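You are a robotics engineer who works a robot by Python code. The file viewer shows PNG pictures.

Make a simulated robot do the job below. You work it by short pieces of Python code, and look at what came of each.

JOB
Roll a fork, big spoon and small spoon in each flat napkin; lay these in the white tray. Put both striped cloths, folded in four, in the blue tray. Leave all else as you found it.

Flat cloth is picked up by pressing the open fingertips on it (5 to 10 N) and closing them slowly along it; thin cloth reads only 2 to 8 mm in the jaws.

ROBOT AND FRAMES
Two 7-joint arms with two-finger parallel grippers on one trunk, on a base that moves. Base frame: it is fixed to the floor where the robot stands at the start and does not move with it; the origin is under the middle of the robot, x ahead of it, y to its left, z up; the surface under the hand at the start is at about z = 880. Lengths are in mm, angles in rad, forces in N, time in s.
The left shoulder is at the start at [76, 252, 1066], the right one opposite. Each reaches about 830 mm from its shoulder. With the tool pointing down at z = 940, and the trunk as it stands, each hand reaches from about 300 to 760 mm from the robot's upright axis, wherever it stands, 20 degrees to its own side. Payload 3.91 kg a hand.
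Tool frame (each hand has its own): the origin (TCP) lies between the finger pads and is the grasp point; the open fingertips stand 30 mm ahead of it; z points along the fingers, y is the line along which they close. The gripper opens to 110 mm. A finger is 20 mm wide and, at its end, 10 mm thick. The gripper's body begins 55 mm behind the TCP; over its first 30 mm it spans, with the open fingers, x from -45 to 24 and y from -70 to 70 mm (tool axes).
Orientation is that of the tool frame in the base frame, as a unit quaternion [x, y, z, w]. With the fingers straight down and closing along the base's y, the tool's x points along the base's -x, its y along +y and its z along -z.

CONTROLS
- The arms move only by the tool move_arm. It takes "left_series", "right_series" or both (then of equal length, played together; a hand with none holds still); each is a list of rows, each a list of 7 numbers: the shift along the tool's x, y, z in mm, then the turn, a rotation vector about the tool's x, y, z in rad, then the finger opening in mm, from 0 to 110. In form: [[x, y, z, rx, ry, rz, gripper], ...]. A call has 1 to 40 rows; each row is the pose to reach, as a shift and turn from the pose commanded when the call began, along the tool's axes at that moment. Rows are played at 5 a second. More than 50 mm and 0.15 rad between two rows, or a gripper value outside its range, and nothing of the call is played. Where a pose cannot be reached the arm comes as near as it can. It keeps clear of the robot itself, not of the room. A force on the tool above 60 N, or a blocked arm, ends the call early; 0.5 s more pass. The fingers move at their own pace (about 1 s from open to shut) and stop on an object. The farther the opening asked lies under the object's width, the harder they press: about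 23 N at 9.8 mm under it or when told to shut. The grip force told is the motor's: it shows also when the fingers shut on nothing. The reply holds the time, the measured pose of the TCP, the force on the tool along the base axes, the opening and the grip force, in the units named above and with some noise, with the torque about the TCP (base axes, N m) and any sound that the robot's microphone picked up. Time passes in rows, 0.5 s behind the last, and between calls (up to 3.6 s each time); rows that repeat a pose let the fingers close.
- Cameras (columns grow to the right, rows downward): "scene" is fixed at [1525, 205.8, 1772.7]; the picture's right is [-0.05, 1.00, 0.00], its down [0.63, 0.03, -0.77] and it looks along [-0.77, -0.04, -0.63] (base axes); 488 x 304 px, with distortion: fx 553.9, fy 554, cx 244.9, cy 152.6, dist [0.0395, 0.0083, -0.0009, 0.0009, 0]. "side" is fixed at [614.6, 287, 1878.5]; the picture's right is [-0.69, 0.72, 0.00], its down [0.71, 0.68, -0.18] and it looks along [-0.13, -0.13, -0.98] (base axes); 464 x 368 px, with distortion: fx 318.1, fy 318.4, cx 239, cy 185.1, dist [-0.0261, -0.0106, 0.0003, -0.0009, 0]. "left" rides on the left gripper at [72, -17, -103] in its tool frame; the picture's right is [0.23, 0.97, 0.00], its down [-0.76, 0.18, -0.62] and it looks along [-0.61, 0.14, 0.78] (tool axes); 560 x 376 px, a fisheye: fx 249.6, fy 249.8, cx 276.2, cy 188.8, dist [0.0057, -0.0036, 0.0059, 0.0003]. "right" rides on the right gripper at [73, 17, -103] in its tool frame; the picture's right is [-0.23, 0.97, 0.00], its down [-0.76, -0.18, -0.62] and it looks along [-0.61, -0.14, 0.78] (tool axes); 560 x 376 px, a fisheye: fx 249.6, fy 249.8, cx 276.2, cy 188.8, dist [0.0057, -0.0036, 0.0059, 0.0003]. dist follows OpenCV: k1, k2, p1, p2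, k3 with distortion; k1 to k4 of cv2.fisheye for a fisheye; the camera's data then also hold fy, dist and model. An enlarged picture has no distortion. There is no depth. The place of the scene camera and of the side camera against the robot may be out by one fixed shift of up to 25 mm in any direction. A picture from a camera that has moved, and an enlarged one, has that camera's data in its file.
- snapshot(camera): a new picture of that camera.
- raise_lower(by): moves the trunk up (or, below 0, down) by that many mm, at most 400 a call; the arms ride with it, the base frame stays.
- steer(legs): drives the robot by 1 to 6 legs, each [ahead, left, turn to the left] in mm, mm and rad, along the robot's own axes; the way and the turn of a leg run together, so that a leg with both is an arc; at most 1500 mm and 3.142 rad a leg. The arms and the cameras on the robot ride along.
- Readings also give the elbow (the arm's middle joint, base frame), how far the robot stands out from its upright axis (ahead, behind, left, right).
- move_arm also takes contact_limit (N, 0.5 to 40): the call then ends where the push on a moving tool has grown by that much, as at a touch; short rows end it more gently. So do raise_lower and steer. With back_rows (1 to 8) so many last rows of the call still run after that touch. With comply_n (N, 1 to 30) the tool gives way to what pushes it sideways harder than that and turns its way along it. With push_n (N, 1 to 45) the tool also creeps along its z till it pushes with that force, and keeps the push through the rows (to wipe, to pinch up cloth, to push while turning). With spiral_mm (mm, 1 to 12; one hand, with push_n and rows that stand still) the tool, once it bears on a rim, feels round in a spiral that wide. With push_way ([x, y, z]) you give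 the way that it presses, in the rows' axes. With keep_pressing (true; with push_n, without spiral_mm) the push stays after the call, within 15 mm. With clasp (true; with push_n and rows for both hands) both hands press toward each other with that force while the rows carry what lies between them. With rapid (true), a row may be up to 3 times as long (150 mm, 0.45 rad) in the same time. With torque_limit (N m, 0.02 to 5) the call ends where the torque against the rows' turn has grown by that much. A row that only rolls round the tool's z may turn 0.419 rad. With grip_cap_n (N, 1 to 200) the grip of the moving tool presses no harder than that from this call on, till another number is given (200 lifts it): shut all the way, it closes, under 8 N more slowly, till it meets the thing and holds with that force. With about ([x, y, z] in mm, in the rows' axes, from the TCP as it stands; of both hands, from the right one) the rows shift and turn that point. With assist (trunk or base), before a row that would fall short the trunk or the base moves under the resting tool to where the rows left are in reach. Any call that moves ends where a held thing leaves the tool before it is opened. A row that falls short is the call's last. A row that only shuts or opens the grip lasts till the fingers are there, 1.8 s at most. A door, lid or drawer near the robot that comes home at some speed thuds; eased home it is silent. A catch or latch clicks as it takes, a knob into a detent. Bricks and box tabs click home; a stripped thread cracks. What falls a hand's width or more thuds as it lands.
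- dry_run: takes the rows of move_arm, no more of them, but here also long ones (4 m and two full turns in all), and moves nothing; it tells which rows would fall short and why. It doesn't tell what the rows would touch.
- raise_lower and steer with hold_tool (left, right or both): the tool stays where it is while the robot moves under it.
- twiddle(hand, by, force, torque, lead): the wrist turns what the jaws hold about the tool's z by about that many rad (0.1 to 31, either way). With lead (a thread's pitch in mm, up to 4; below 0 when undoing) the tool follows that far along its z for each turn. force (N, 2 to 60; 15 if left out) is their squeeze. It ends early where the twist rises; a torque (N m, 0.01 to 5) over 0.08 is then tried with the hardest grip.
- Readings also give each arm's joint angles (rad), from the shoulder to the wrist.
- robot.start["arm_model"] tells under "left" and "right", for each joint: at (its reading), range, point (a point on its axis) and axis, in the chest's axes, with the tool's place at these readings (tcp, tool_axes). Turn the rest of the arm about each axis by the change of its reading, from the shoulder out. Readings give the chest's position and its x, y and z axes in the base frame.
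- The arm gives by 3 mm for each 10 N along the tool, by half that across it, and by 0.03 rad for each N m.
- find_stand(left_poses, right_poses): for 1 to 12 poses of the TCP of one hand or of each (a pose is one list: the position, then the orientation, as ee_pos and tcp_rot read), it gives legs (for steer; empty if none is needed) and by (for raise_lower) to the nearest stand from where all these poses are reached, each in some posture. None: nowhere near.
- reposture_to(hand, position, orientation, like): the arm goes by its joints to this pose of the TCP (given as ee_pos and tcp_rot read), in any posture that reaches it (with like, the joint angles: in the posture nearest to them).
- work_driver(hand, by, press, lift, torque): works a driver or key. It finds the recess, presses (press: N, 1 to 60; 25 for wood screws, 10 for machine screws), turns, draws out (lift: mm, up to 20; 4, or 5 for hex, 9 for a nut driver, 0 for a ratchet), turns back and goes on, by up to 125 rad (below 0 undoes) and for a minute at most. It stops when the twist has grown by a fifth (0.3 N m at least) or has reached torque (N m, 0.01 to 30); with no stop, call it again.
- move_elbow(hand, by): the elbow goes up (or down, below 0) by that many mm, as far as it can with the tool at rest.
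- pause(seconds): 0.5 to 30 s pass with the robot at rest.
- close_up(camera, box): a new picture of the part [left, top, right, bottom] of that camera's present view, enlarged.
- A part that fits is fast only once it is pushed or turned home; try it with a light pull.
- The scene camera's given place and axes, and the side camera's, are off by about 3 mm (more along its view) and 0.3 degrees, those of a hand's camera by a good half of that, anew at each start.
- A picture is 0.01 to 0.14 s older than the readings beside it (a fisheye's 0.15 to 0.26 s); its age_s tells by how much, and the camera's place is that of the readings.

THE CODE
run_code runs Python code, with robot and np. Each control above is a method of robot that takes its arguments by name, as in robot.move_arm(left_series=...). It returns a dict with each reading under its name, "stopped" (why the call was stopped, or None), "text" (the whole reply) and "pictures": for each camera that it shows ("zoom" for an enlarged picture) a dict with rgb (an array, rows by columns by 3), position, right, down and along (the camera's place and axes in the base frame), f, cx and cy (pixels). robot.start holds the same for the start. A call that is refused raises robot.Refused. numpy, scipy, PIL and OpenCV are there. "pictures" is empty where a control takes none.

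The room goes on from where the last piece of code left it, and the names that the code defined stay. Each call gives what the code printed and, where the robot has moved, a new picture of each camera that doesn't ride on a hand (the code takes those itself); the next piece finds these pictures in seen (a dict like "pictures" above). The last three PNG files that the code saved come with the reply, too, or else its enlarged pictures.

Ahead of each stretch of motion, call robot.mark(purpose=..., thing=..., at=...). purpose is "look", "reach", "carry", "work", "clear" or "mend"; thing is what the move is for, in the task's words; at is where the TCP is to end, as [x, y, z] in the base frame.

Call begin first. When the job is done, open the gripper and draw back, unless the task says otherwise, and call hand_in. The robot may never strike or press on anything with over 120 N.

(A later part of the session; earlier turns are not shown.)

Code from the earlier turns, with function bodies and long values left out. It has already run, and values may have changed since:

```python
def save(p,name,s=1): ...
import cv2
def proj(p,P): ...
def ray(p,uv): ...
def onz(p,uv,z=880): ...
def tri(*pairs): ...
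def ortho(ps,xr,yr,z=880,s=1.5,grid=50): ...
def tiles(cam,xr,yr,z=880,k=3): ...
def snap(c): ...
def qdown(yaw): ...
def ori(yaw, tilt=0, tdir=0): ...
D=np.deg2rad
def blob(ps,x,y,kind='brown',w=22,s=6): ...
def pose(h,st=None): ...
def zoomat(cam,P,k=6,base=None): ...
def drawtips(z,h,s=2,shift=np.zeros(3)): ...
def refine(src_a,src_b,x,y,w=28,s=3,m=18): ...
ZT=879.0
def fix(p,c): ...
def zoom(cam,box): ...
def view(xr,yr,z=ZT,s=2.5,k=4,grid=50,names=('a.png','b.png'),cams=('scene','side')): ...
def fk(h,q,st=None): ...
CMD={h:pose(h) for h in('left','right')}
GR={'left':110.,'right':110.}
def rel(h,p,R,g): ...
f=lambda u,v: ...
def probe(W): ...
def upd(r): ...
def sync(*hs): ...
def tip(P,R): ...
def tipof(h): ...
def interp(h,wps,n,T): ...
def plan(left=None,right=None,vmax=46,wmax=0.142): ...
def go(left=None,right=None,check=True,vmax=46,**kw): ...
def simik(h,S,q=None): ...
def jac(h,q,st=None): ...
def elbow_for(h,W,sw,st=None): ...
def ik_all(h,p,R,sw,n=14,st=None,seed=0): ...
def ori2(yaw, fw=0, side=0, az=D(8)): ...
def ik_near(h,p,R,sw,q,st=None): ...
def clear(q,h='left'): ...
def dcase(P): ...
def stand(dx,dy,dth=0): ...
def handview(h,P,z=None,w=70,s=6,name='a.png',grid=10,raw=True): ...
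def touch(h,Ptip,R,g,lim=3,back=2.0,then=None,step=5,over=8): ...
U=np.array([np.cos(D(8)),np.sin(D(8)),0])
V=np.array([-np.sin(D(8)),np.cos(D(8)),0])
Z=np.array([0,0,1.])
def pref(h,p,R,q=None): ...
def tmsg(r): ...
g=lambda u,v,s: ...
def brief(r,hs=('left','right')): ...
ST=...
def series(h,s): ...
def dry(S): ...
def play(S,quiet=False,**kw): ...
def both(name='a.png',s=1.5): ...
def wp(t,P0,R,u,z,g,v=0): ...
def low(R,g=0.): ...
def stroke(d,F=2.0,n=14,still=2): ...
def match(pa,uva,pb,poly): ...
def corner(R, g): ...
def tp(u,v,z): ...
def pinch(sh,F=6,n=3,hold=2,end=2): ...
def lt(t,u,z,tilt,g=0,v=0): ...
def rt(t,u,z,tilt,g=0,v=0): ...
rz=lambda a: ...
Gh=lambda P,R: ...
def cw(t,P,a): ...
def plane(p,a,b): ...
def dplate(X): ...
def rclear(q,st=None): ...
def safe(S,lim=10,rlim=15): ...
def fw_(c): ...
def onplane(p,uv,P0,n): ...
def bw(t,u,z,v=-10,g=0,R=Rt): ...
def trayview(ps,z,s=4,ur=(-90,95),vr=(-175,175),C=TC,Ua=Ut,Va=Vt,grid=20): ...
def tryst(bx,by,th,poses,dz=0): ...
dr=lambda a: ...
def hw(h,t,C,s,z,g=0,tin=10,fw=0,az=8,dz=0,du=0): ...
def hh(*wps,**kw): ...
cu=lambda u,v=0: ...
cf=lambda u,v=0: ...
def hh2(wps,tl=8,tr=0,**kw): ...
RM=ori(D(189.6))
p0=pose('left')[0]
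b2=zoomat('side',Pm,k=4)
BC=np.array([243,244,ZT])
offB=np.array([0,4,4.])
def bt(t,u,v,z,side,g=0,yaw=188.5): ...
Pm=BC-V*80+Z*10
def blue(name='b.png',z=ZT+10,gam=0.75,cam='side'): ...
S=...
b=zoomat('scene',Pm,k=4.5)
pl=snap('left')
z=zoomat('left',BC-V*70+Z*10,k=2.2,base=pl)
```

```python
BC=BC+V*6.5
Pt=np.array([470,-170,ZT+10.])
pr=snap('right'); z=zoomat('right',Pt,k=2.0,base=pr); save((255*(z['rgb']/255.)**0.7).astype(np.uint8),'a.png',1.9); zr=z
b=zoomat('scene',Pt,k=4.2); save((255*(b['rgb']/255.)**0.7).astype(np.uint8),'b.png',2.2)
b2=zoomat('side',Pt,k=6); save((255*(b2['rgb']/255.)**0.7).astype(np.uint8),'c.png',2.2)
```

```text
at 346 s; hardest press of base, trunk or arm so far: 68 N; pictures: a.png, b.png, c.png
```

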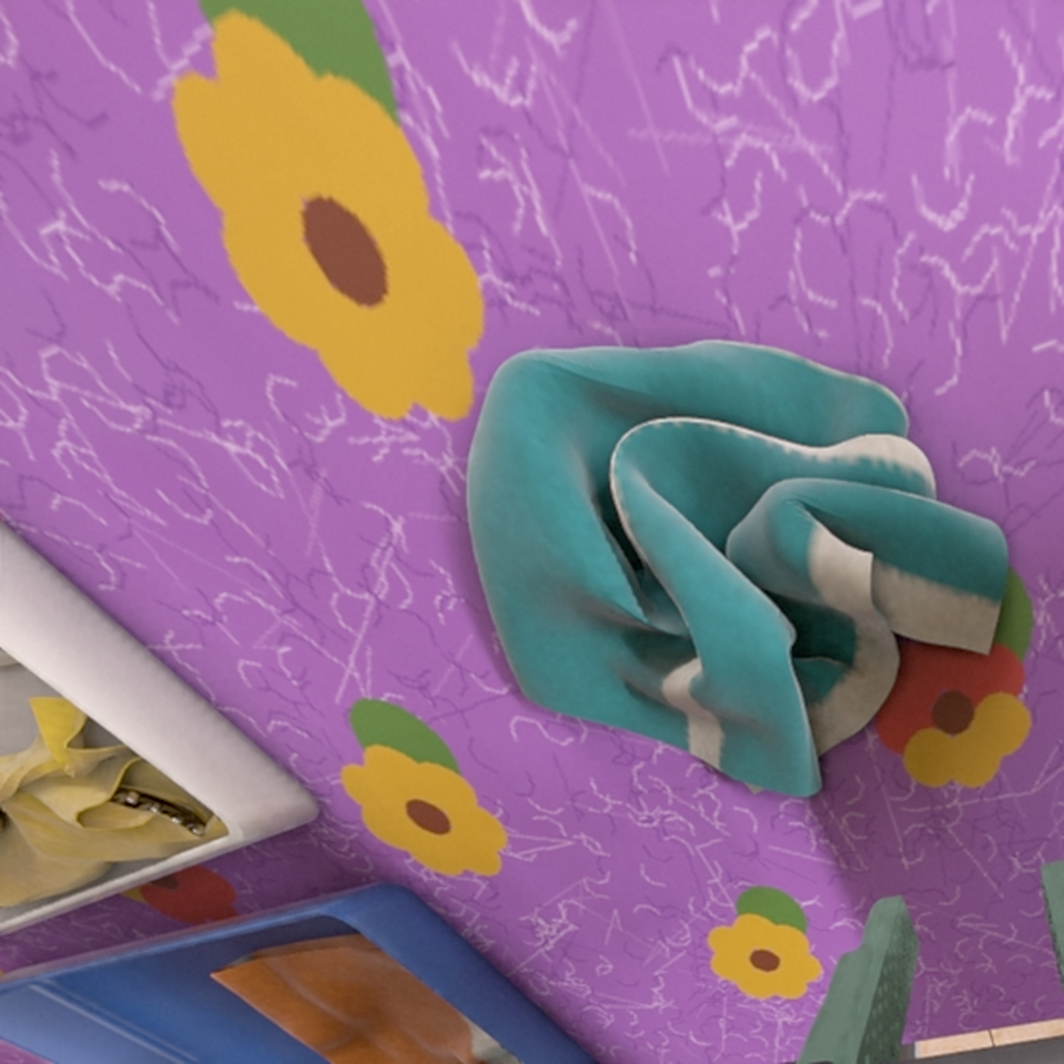

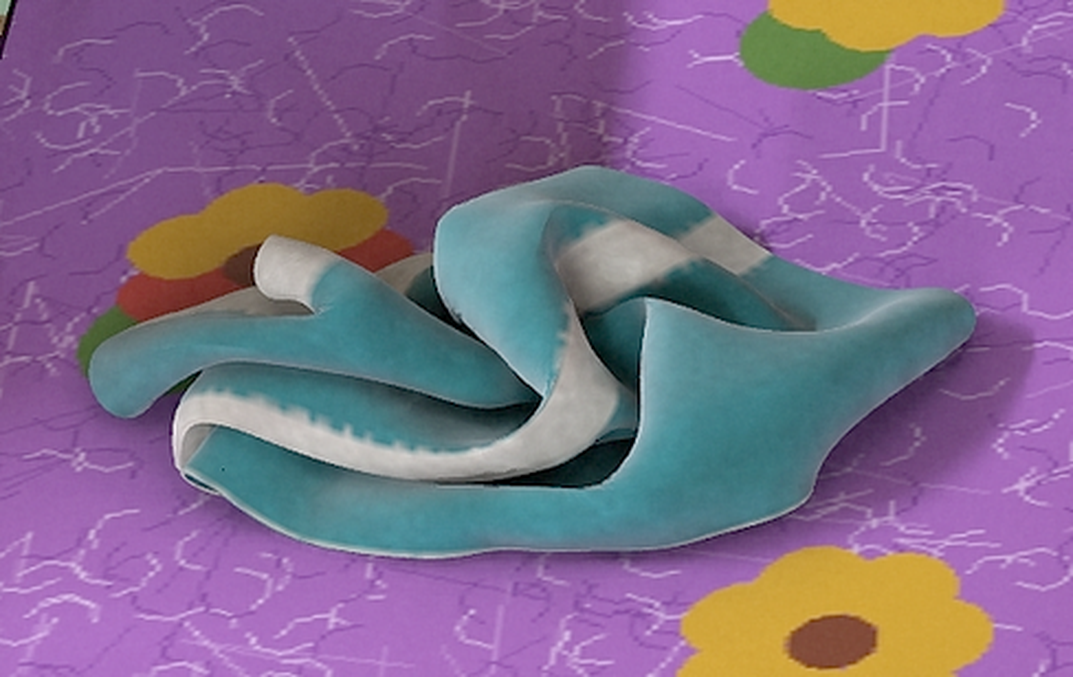

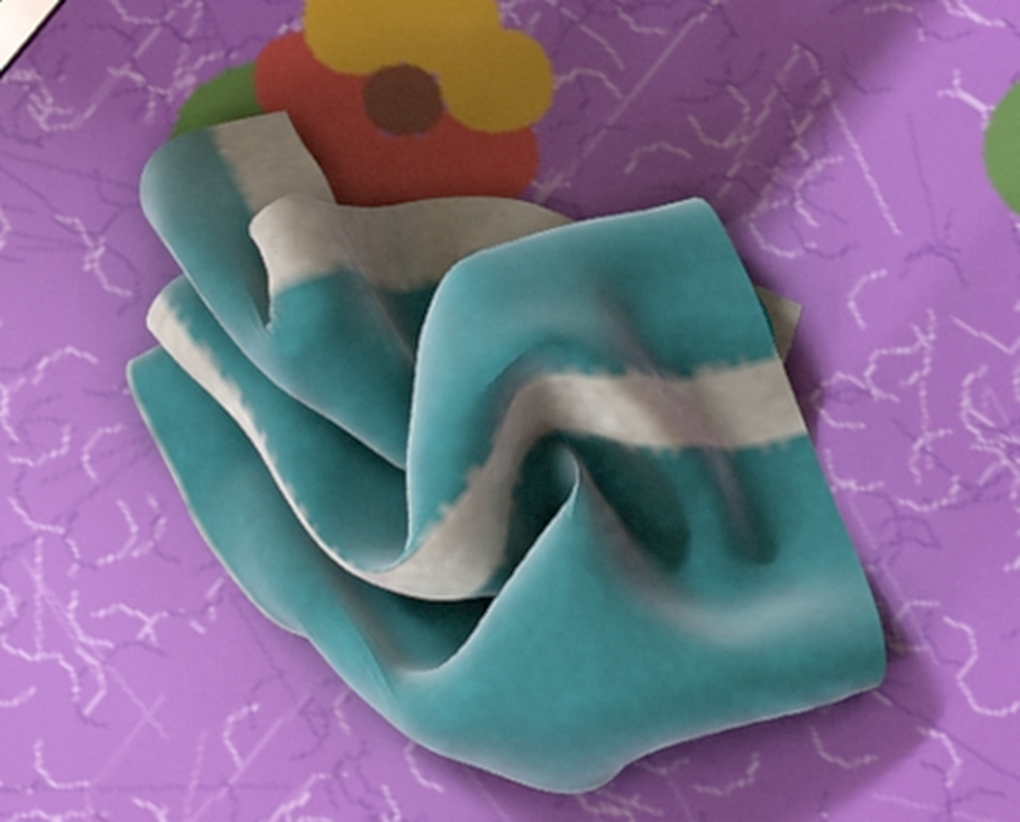

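```python
gm=lambda im,gam=0.65:(255*(im/255.)**gam).astype(np.uint8)
Pq=np.array([520,-250,ZT+10.])
z=zoomat('right',Pq,k=6,base=pr); b=zoomat('scene',Pq,k=9); b2=zoomat('side',Pq,k=12)
rs=lambda im,h=600:cv2.resize(im,None,fx=h/im.shape[0],fy=h/im.shape[0],interpolation=cv2.INTER_CUBIC)
save(np.hstack([rs(gm(z['rgb'])),rs(gm(b['rgb']))]),'a.png'); save(rs(gm(b2['rgb'])),'b.png')
pl=snap('left'); zl=zoomat('left',np.array([420,-150,ZT+10.]),k=6,base=pl); Pq=np.array([410,-150,ZT+10.])
b3=zoomat('side',Pq,k=12); save(np.hstack([rs(gm(zl['rgb'])),rs(gm(b3['rgb']))]),'c.png'); print(proj(pl,Pq))
```

```text
[ 42.87795725 119.13380319]
at 346 s; hardest press of base, trunk or arm so far: 68 N; pictures: a.png, b.png, c.png
```

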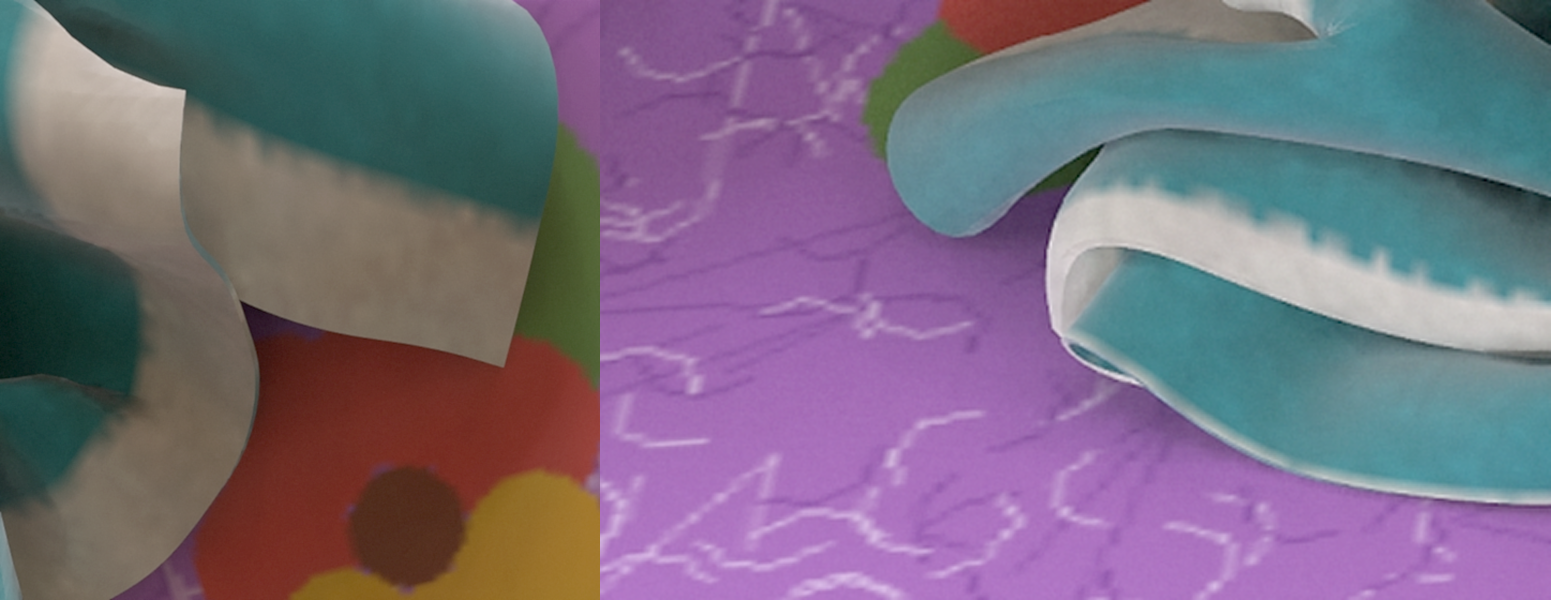

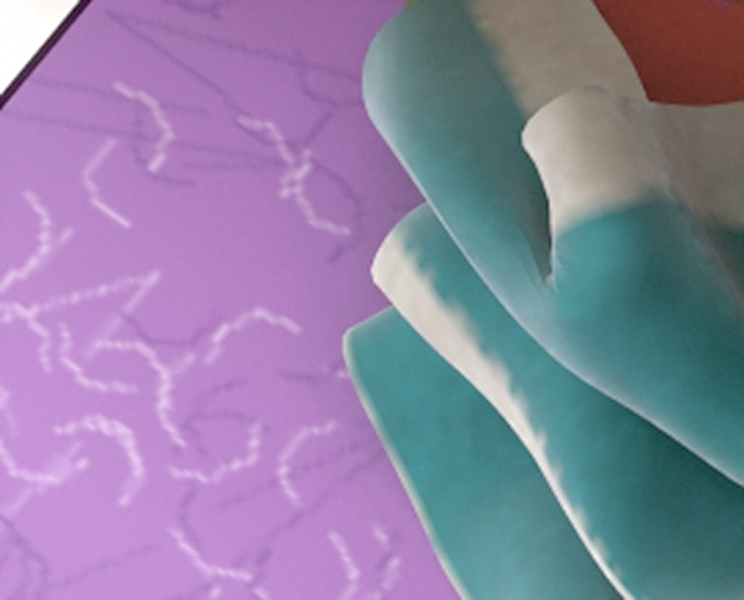

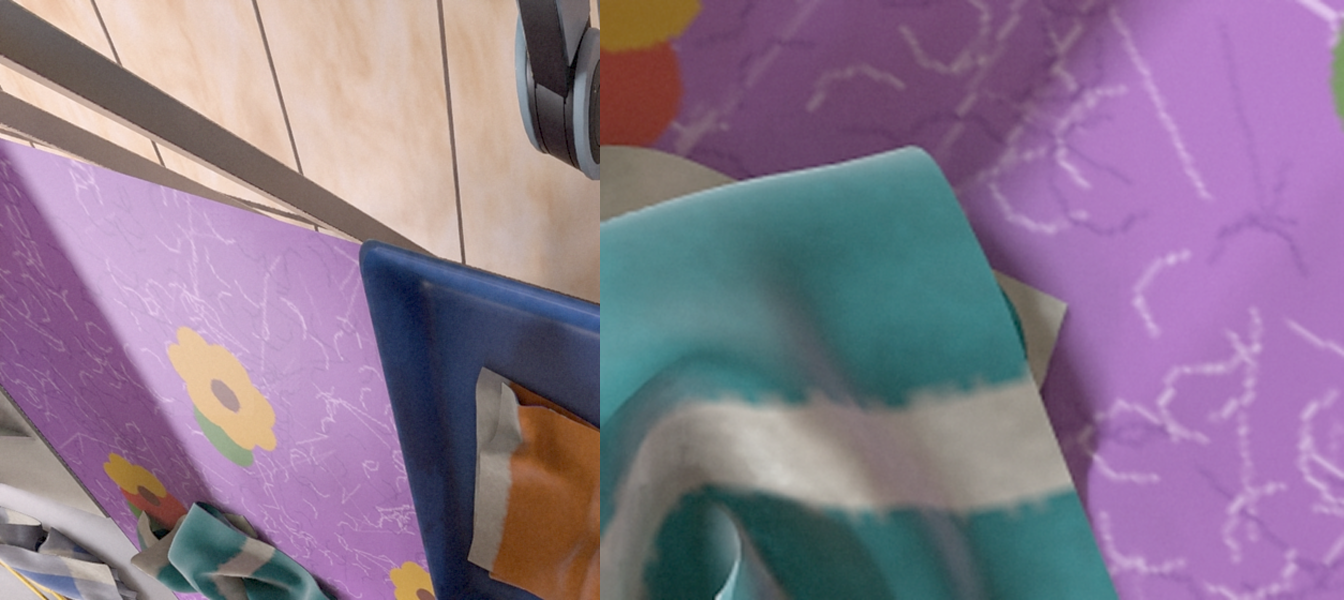

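```python
zr=zoomat('right',np.array([440,-220,ZT]),k=2.5,base=pr)
save(ortho([pr,zr],(360,520),(-320,-90),z=ZT-1,s=4.5,grid=10),'a.png')
ts=tiles('side',(360,520),(-320,-90),ZT,k=6); save(ortho(ts,(360,520),(-320,-90),z=ZT+1,s=4.5,grid=10),'b.png')
print(ST['right_joint angles'],ST['left_joint angles'])
```

```text
[2.349, 0.939, -1.911, 1.71, -1.363, 1.504, 0.642] [1.986, 1.101, -1.48, 2.238, 1.703, -1.449, 1.213]
at 346 s; hardest press of base, trunk or arm so far: 68 N; pictures: a.png, b.png
```

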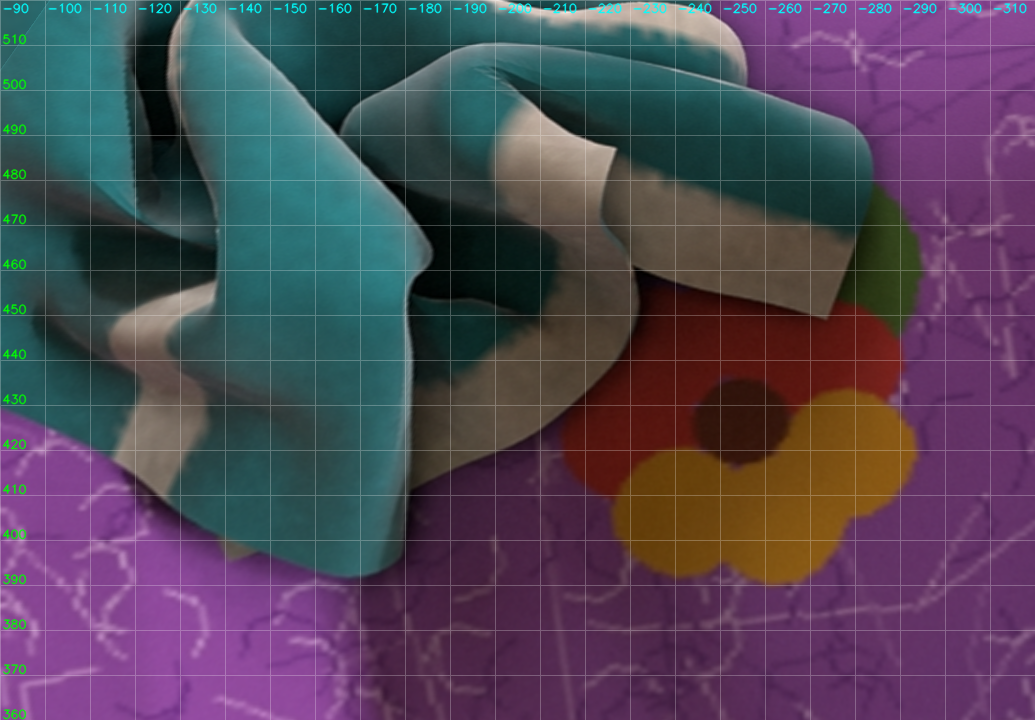

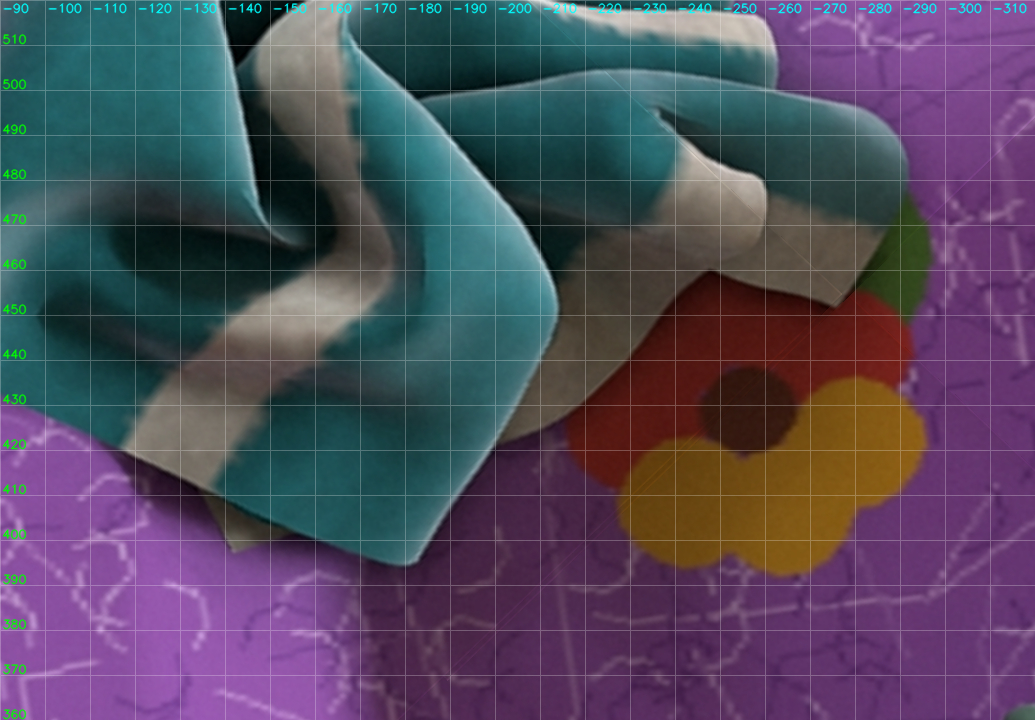

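```python
RR=ori(D(-8)); RLs=ori2(D(197),0,D(-8))
K1=np.array([449.5,-273.5,ZT-2])+dr(76)*13+dr(-14)*9
Lw=(10,tip(np.array([350,-70,ZT+70.]),RLs),RLs,0)
S=plan(left=[(5,np.array([270,130,1015.]),ori2(D(192),0,D(-10)),10),Lw],right=[(6,tip(K1+Z*35,RR),RR,0),(10,tip(K1+Z*4,RR),RR,0)])
S2=dict(right=S['right']+[(tip(K1+dr(228)*k*10,RR),RR,0) for k in range(1,8)])
out=simik('right',S2['right']); print([round(rclear(q)) for q,e,err in out],out[-1][0].round(2),out[-1][1].round())
```

```text
[60, 59, 57, 54, 52, 50, 49, 47, 45, 43, 41, 40, 40, 34, 29, 25, 21, 18, 15, 12] [ 2.13  0.95 -2.01  1.55 -1.47  1.25  0.78] [ 162. -466. 1190.]
at 346 s; hardest press of base, trunk or arm so far: 68 N; pictures: none, as the robot has not moved
```

```python
RR=ori2(D(-8),0,D(-6))
S=plan(left=[(5,np.array([270,130,1015.]),ori2(D(192),0,D(-10)),10),Lw],right=[(6,tip(K1+Z*35,RR),RR,0),(10,tip(K1+Z*5,RR),RR,0)]); safe(S)
S2=S['right']+[(tip(K1+dr(218)*k*10,RR),RR,0) for k in range(1,7)]; print([round(rclear(q)) for q,e,err in simik('right',S2)][-6:])
robot.mark(purpose='reach',thing='teal striped cloth',at=[float(x) for x in tip(K1,RR)])
play(S)
robot.mark(purpose='work',thing='teal striped cloth',at=[float(x) for x in tip(K1+dr(218)*60,RR)])
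stroke({'right':dr(218)*60},F=5,n=8,still=2)
o=view((330,580),(-350,-30),z=ZT+2,s=3,k=5,grid=20); both('c.png')
```

```text
plate clearance 51 end q [ 2.11  0.7  -2.01  1.37 -1.49  1.31  0.85]
case clearance 179
[44, 40, 35, 31, 28, 24]
t 349.3 stopped: None
left [349.5, -66.3, 974.7] F [-1.0, -0.3, 0.6] grip 0.0 18.0 elbow [224.0, 243.0, 1166.8] q [1.97, -0.08, -1.58, 1.26, 1.59, -1.42, 1.56]
right [461.0, -259.8, 909.0] F [0.5, 0.0, 1.6] grip 0.0 16.0 elbow [213.3, -401.8, 1191.0] q [2.1, 0.7, -2.01, 1.36, -1.49, 1.3, 0.85]
   MSG ['hardest press of base, trunk or arm so far', 'stops so far']
t 351.7 stopped: None
right [413.7, -295.4, 908.4] F [1.2, 1.1, 4.3] grip 0.0 16.1 elbow [176.0, -450.9, 1195.1] q [2.14, 0.88, -2.03, 1.59, -1.56, 1.3, 0.91]
   MSG ['hardest press of base, trunk or arm so far', 'stops so far']
right [ 415.4 -289.6  877.7]
at 352 s; hardest press of base, trunk or arm so far: 68 N; pictures: scene, side, a.png, b.png, c.png
```

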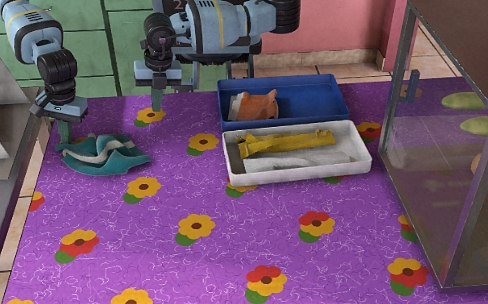

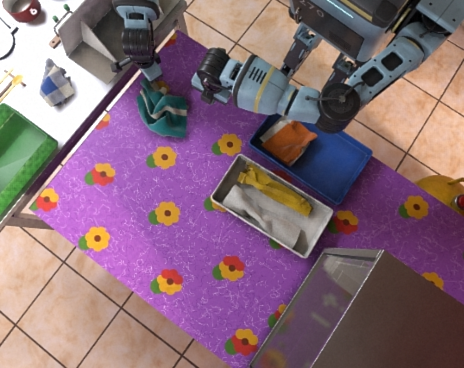

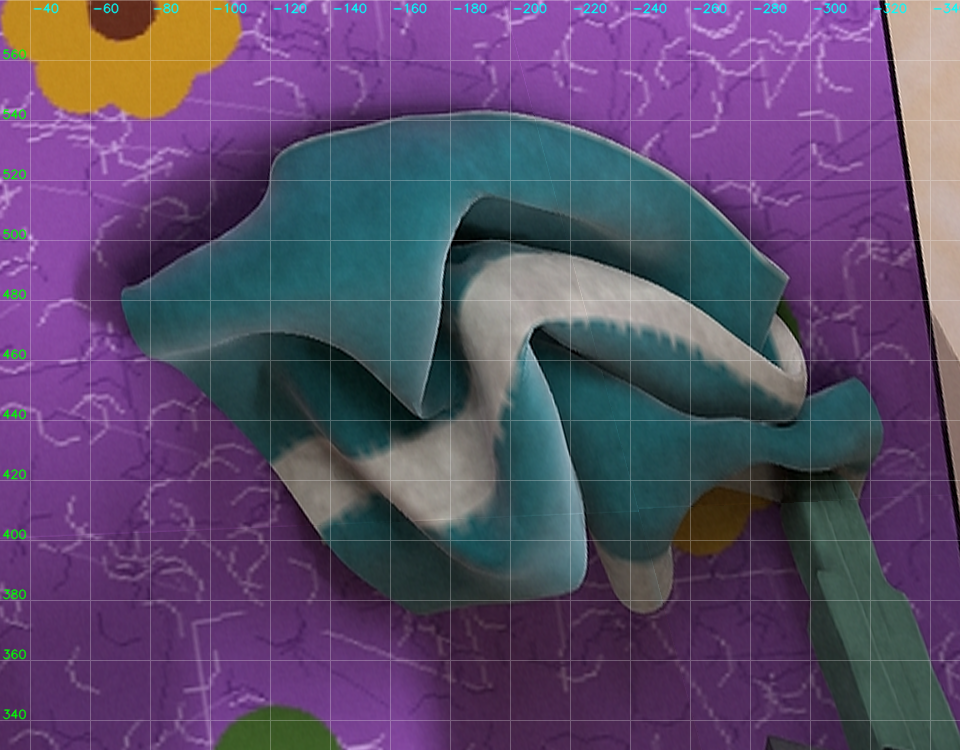

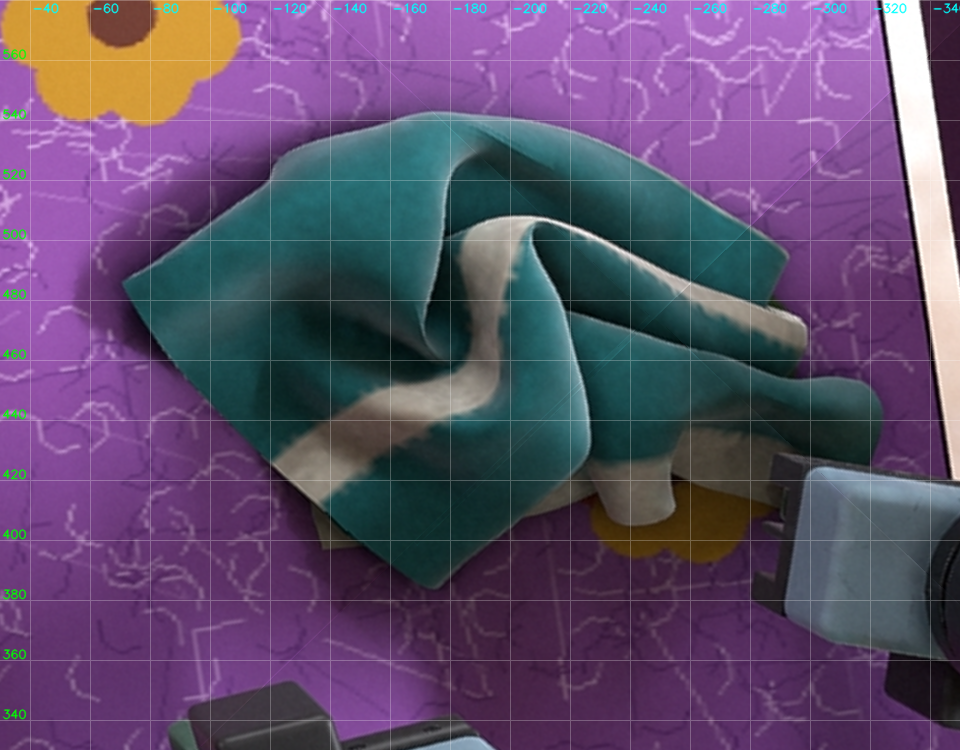

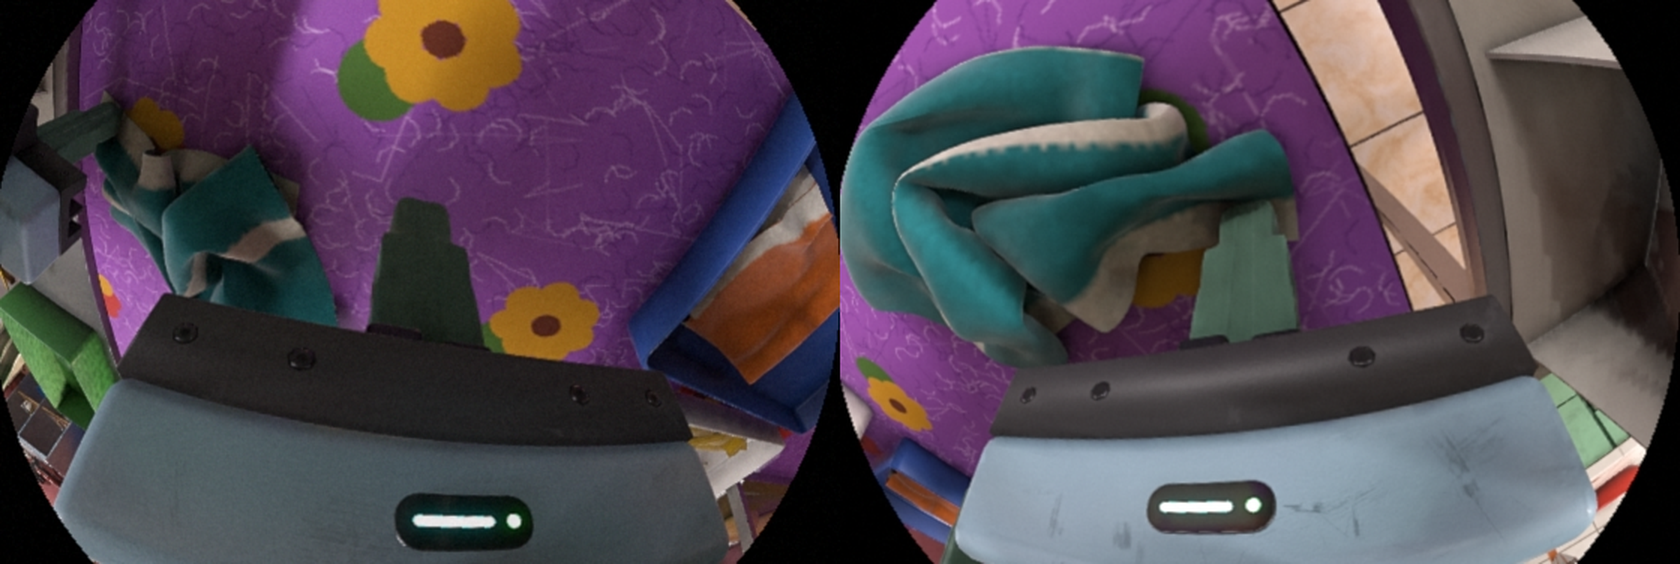

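```python
pl=snap('left'); zl=zoomat('left',np.array([400,-138,ZT+4.]),k=4,base=pl)
save(gm(zl['rgb']),'a.png',1.6); save(gm(ortho([pl,zl],(350,450),(-200,-80),z=ZT+5,s=7,grid=10)),'b.png')
```

```text
at 352 s; hardest press of base, trunk or arm so far: 68 N; pictures: a.png, b.png
```

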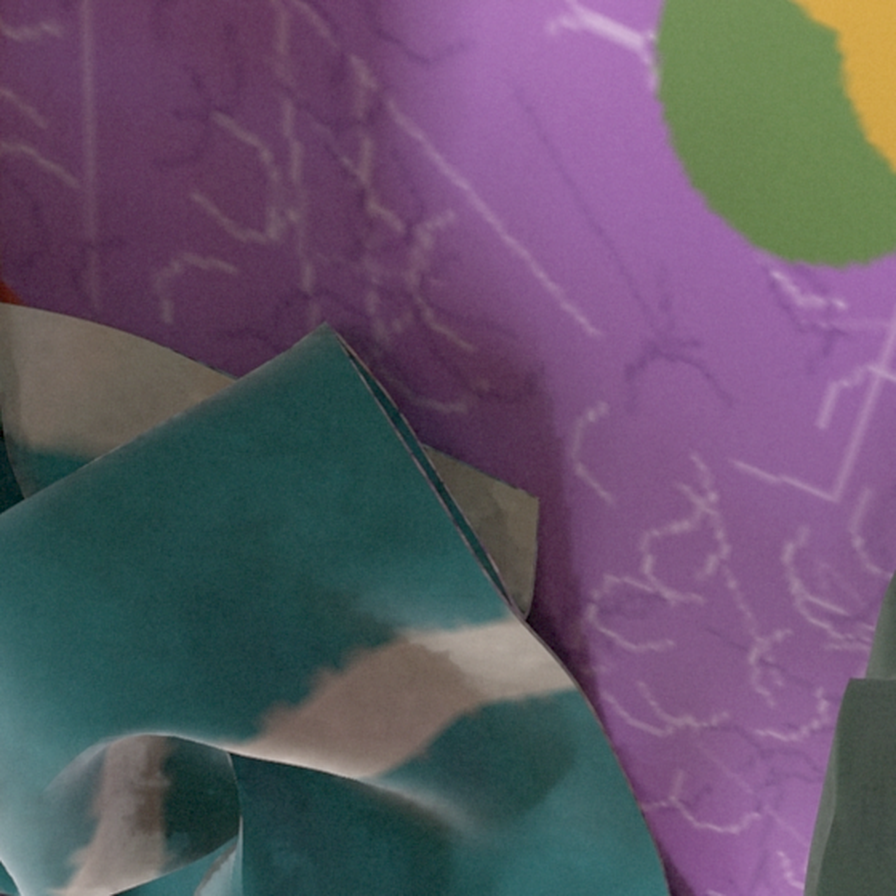

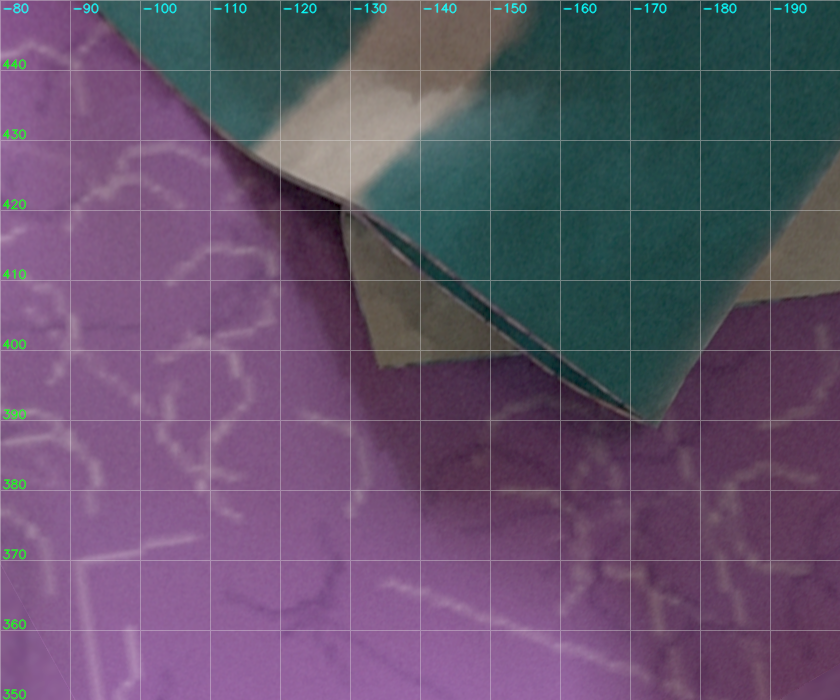

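```python
RLs=ori2(D(188),0,D(-24)); K2=np.array([399,-140,ZT+5.]); lo=low(RLs); print(lo)
S=plan(left=[(5,K2-lo+Z*24+[-12,10,0],RLs,0),(8,K2-lo+Z*5,RLs,0)]); print(dry(S)[:200]); safe(S)
robot.mark(purpose='reach',thing='teal striped cloth',at=[float(x) for x in K2-lo])
play(S)
pl=snap('left'); zl=zoomat('left',K2,k=3,base=pl); save(gm(zl['rgb']),'a.png',1.4)
b2=zoomat('side',K2,k=8); save(gm(b2['rgb']),'b.png',1.6); b=zoomat('scene',K2+Z*40,k=4); save(gm(b['rgb']),'c.png',1.6)
print(pose('left')[0]+lo, ST['right_wrist_force'])
```

```text
[  0.55393541  -3.94145524 -31.06699352]
every row is in reach
case clearance 251
t 353.6 stopped: None
left [398.7, -135.6, 917.0] F [-0.9, -0.3, 0.9] grip 0.0 17.8 elbow [209.0, 191.0, 1110.0] q [1.78, -0.23, -1.51, 0.89, 1.53, -1.14, 1.14]
   MSG ['hardest press of base, trunk or arm so far', 'stops so far']
[ 399.25393541 -139.54145524  885.93300648] [0.9, 1.0, 4.3]
at 354 s; hardest press of base, trunk or arm so far: 68 N; pictures: scene, side, a.png, b.png, c.png
```

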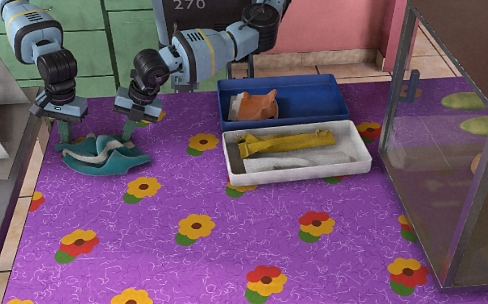

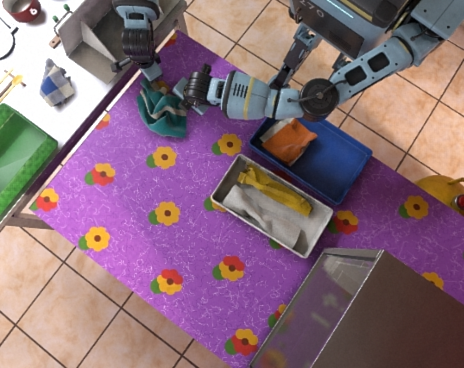

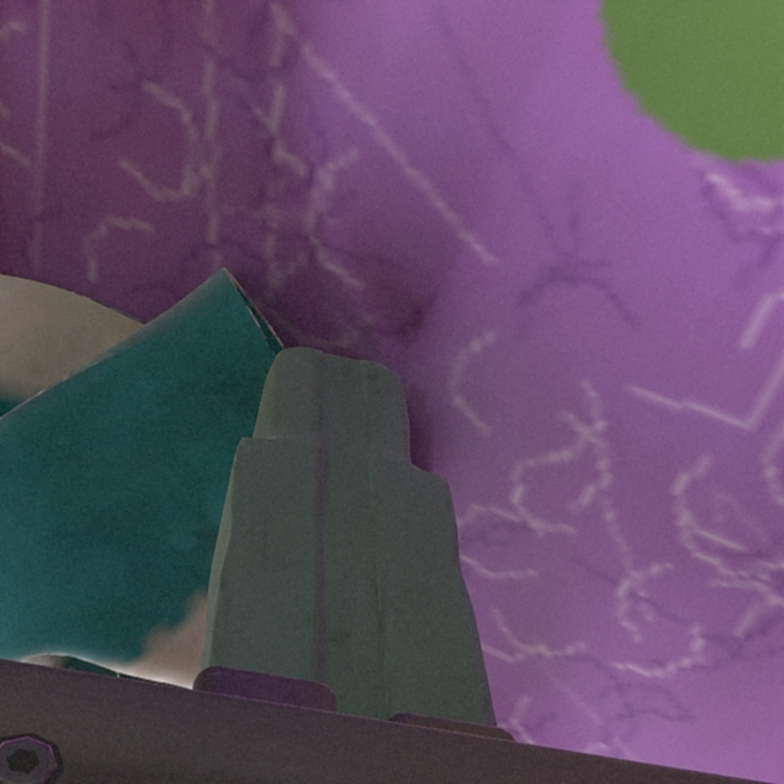

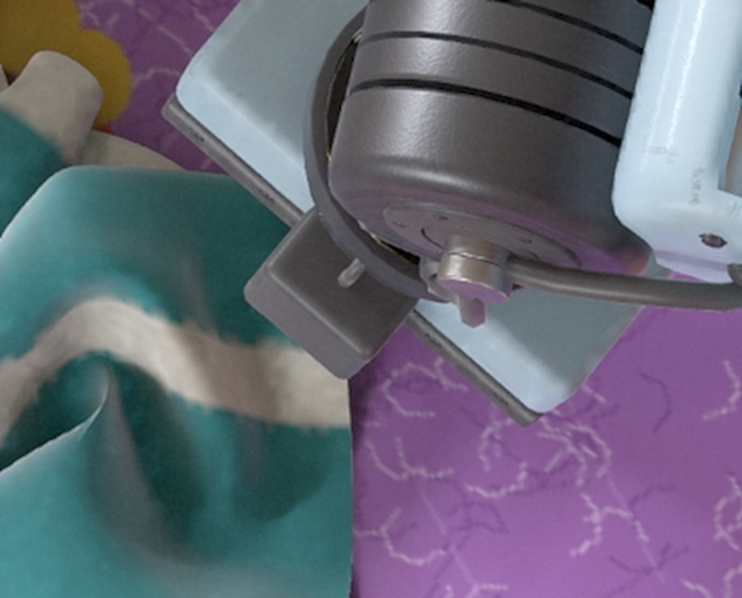

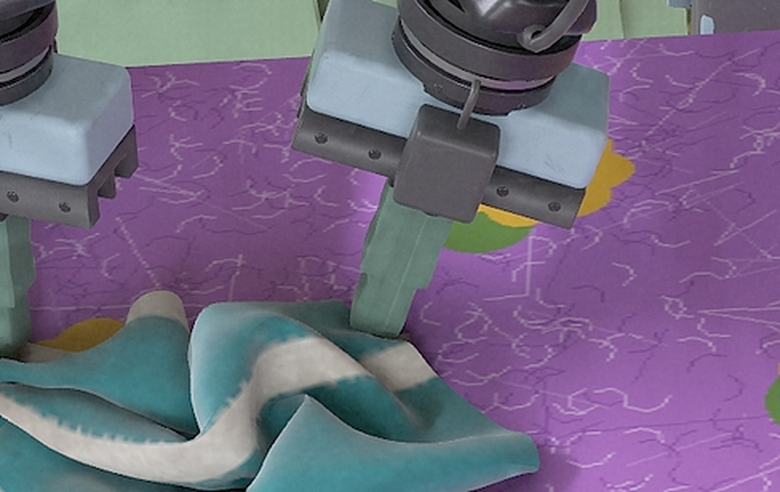

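```python
def drag(h,d,F=4.5,n=10,still=2):
    p,R=CMD[h]; s=[(p-Z*1.0*(k+1),R,GR[h]) for k in range(still)]; p=s[-1][0]
    s+=[(p+np.asarray(d)*k/n,R,GR[h]) for k in range(1,n+1)]
    r=play({h:s},push_n=F,push_way=[float(x) for x in R.inv().apply([0,0,-1])]); CMD[h]=(pose(h)[0],R); print((pose(h)[0]+low(R)).round(1)); return r
robot.mark(purpose='work',thing='teal striped cloth',at=[float(x) for x in K2-lo+dr(132)*88])
drag('left',dr(132)*88,n=11)
o=view((290,560),(-350,0),z=ZT+2,s=3,k=5,grid=20); both('c.png')
```

```text
t 356.7 stopped: None
left [339.5, -70.9, 914.6] F [-0.3, -1.2, 5.0] grip 0.0 17.7 elbow [216.9, 293.1, 1100.0] q [1.76, 0.08, -1.55, 1.45, 1.41, -1.14, 1.42]
   MSG ['hardest press of base, trunk or arm so far', 'stops so far']
[340.1 -74.8 883.5]
at 357 s; hardest press of base, trunk or arm so far: 68 N; pictures: scene, side, a.png, b.png, c.png
```

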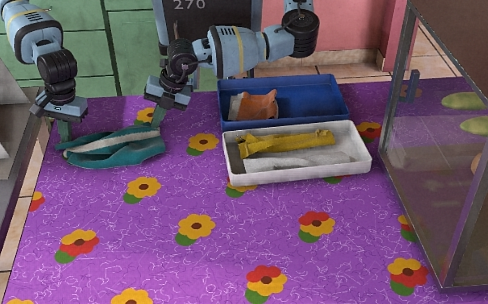

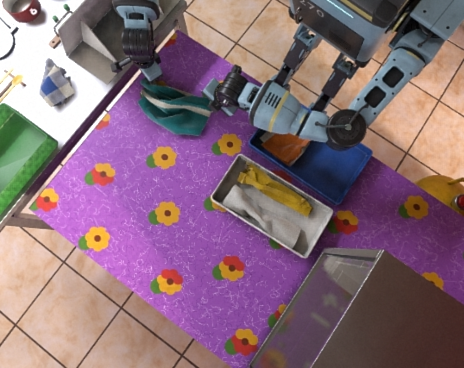

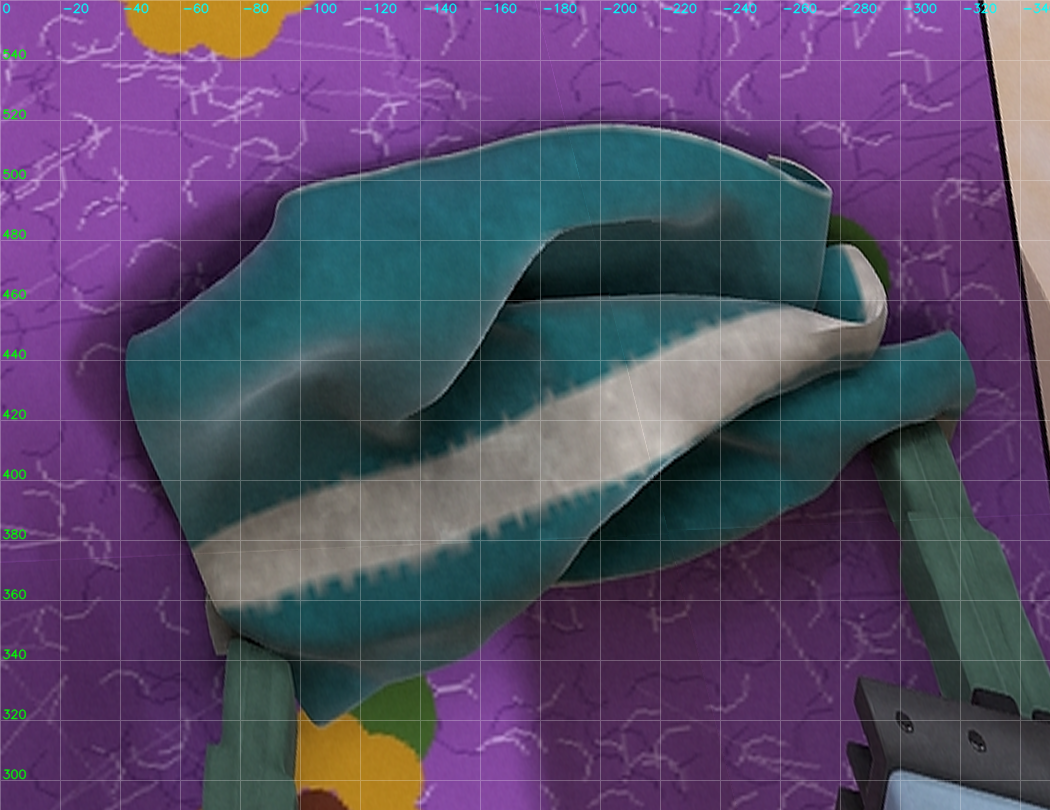

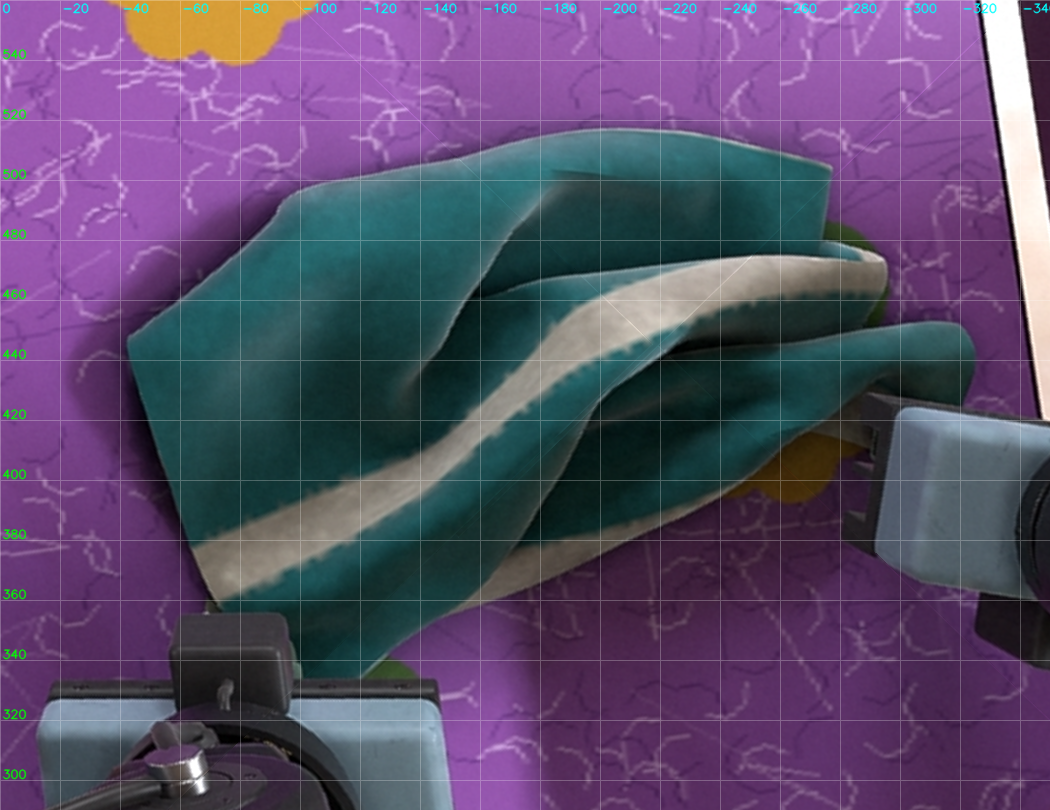

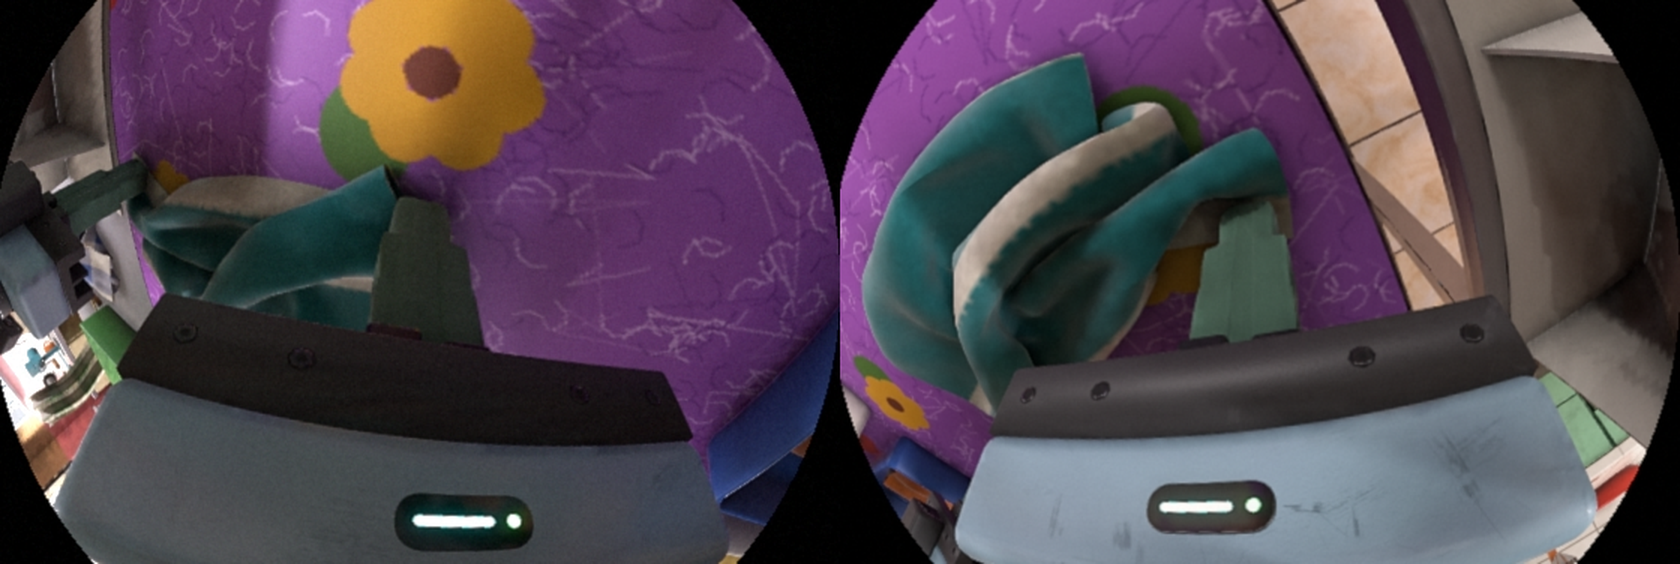

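```python
Rq=ori2(D(-8),D(2),D(6)); K3=np.array([472,-128,ZT+2.]); pr0,Rr0=CMD['right']
S=plan(right=[(2,pr0+Z*22-U*6,Rr0,0),(5,np.array([430,-255,975.]),ori2(D(-8),0,D(0)),0),(9,tip(K3+Z*42+[-4,-10,0],Rq),Rq,0),(12,tip(K3+Z*7,Rq),Rq,0)])
print(dry(S)[:300]); safe(S)
robot.mark(purpose='work',thing='teal striped cloth',at=[float(x) for x in tip(K3,Rq)])
play(S)
p,R=CMD['right']; r=play({'right':[(p-Z*1,R,0.),(p-Z*2,R,0.),(p-Z*3,R,0.)]},push_n=8,keep_pressing=True,push_way=[float(x) for x in R.inv().apply([0,0,-1])])
robot.mark(purpose='work',thing='teal striped cloth',at=[float(x) for x in CMD['left'][0]+dr(172)*80])
drag('left',dr(172)*80,n=10,still=1)
o=view((220,540),(-350,0),z=ZT+2,s=3,k=5,grid=20); both('c.png')
```

```text
every row is in reach
plate clearance 25 end q [ 2.04  0.52 -1.9   1.28 -1.36  1.22  0.93]
t 359.6 stopped: None
right [470.5, -132.2, 915.9] F [0.5, -0.1, 0.0] grip 0.0 15.6 elbow [239.9, -349.0, 1179.0] q [2.04, 0.53, -1.88, 1.29, -1.38, 1.22, 0.93]
   MSG ['hardest press of base, trunk or arm so far', 'stops so far']
t 360.6 stopped: None
right [470.4, -132.0, 907.3] F [-0.3, -1.2, 8.3] grip 0.0 15.8 elbow [241.0, -347.0, 1173.9] q [2.02, 0.52, -1.88, 1.28, -1.39, 1.21, 0.93]
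   MSG ['right_still pressing with', 'hardest press of base, trunk or arm so far', 'stops so far']
t 363.3 stopped: None
left [260.7, -59.4, 914.4] F [0.4, -0.8, 4.3] grip 0.0 17.7 elbow [212.9, 324.1, 1091.1] q [1.74, 0.17, -1.57, 1.79, 1.28, -1.17, 1.69]
   MSG ['right_still pressing with', 'hardest press of base, trunk or arm so far', 'stops so far']
[261.3 -63.3 883.3]
at 363 s; hardest press of base, trunk or arm so far: 68 N; pictures: scene, side, a.png, b.png, c.png
```

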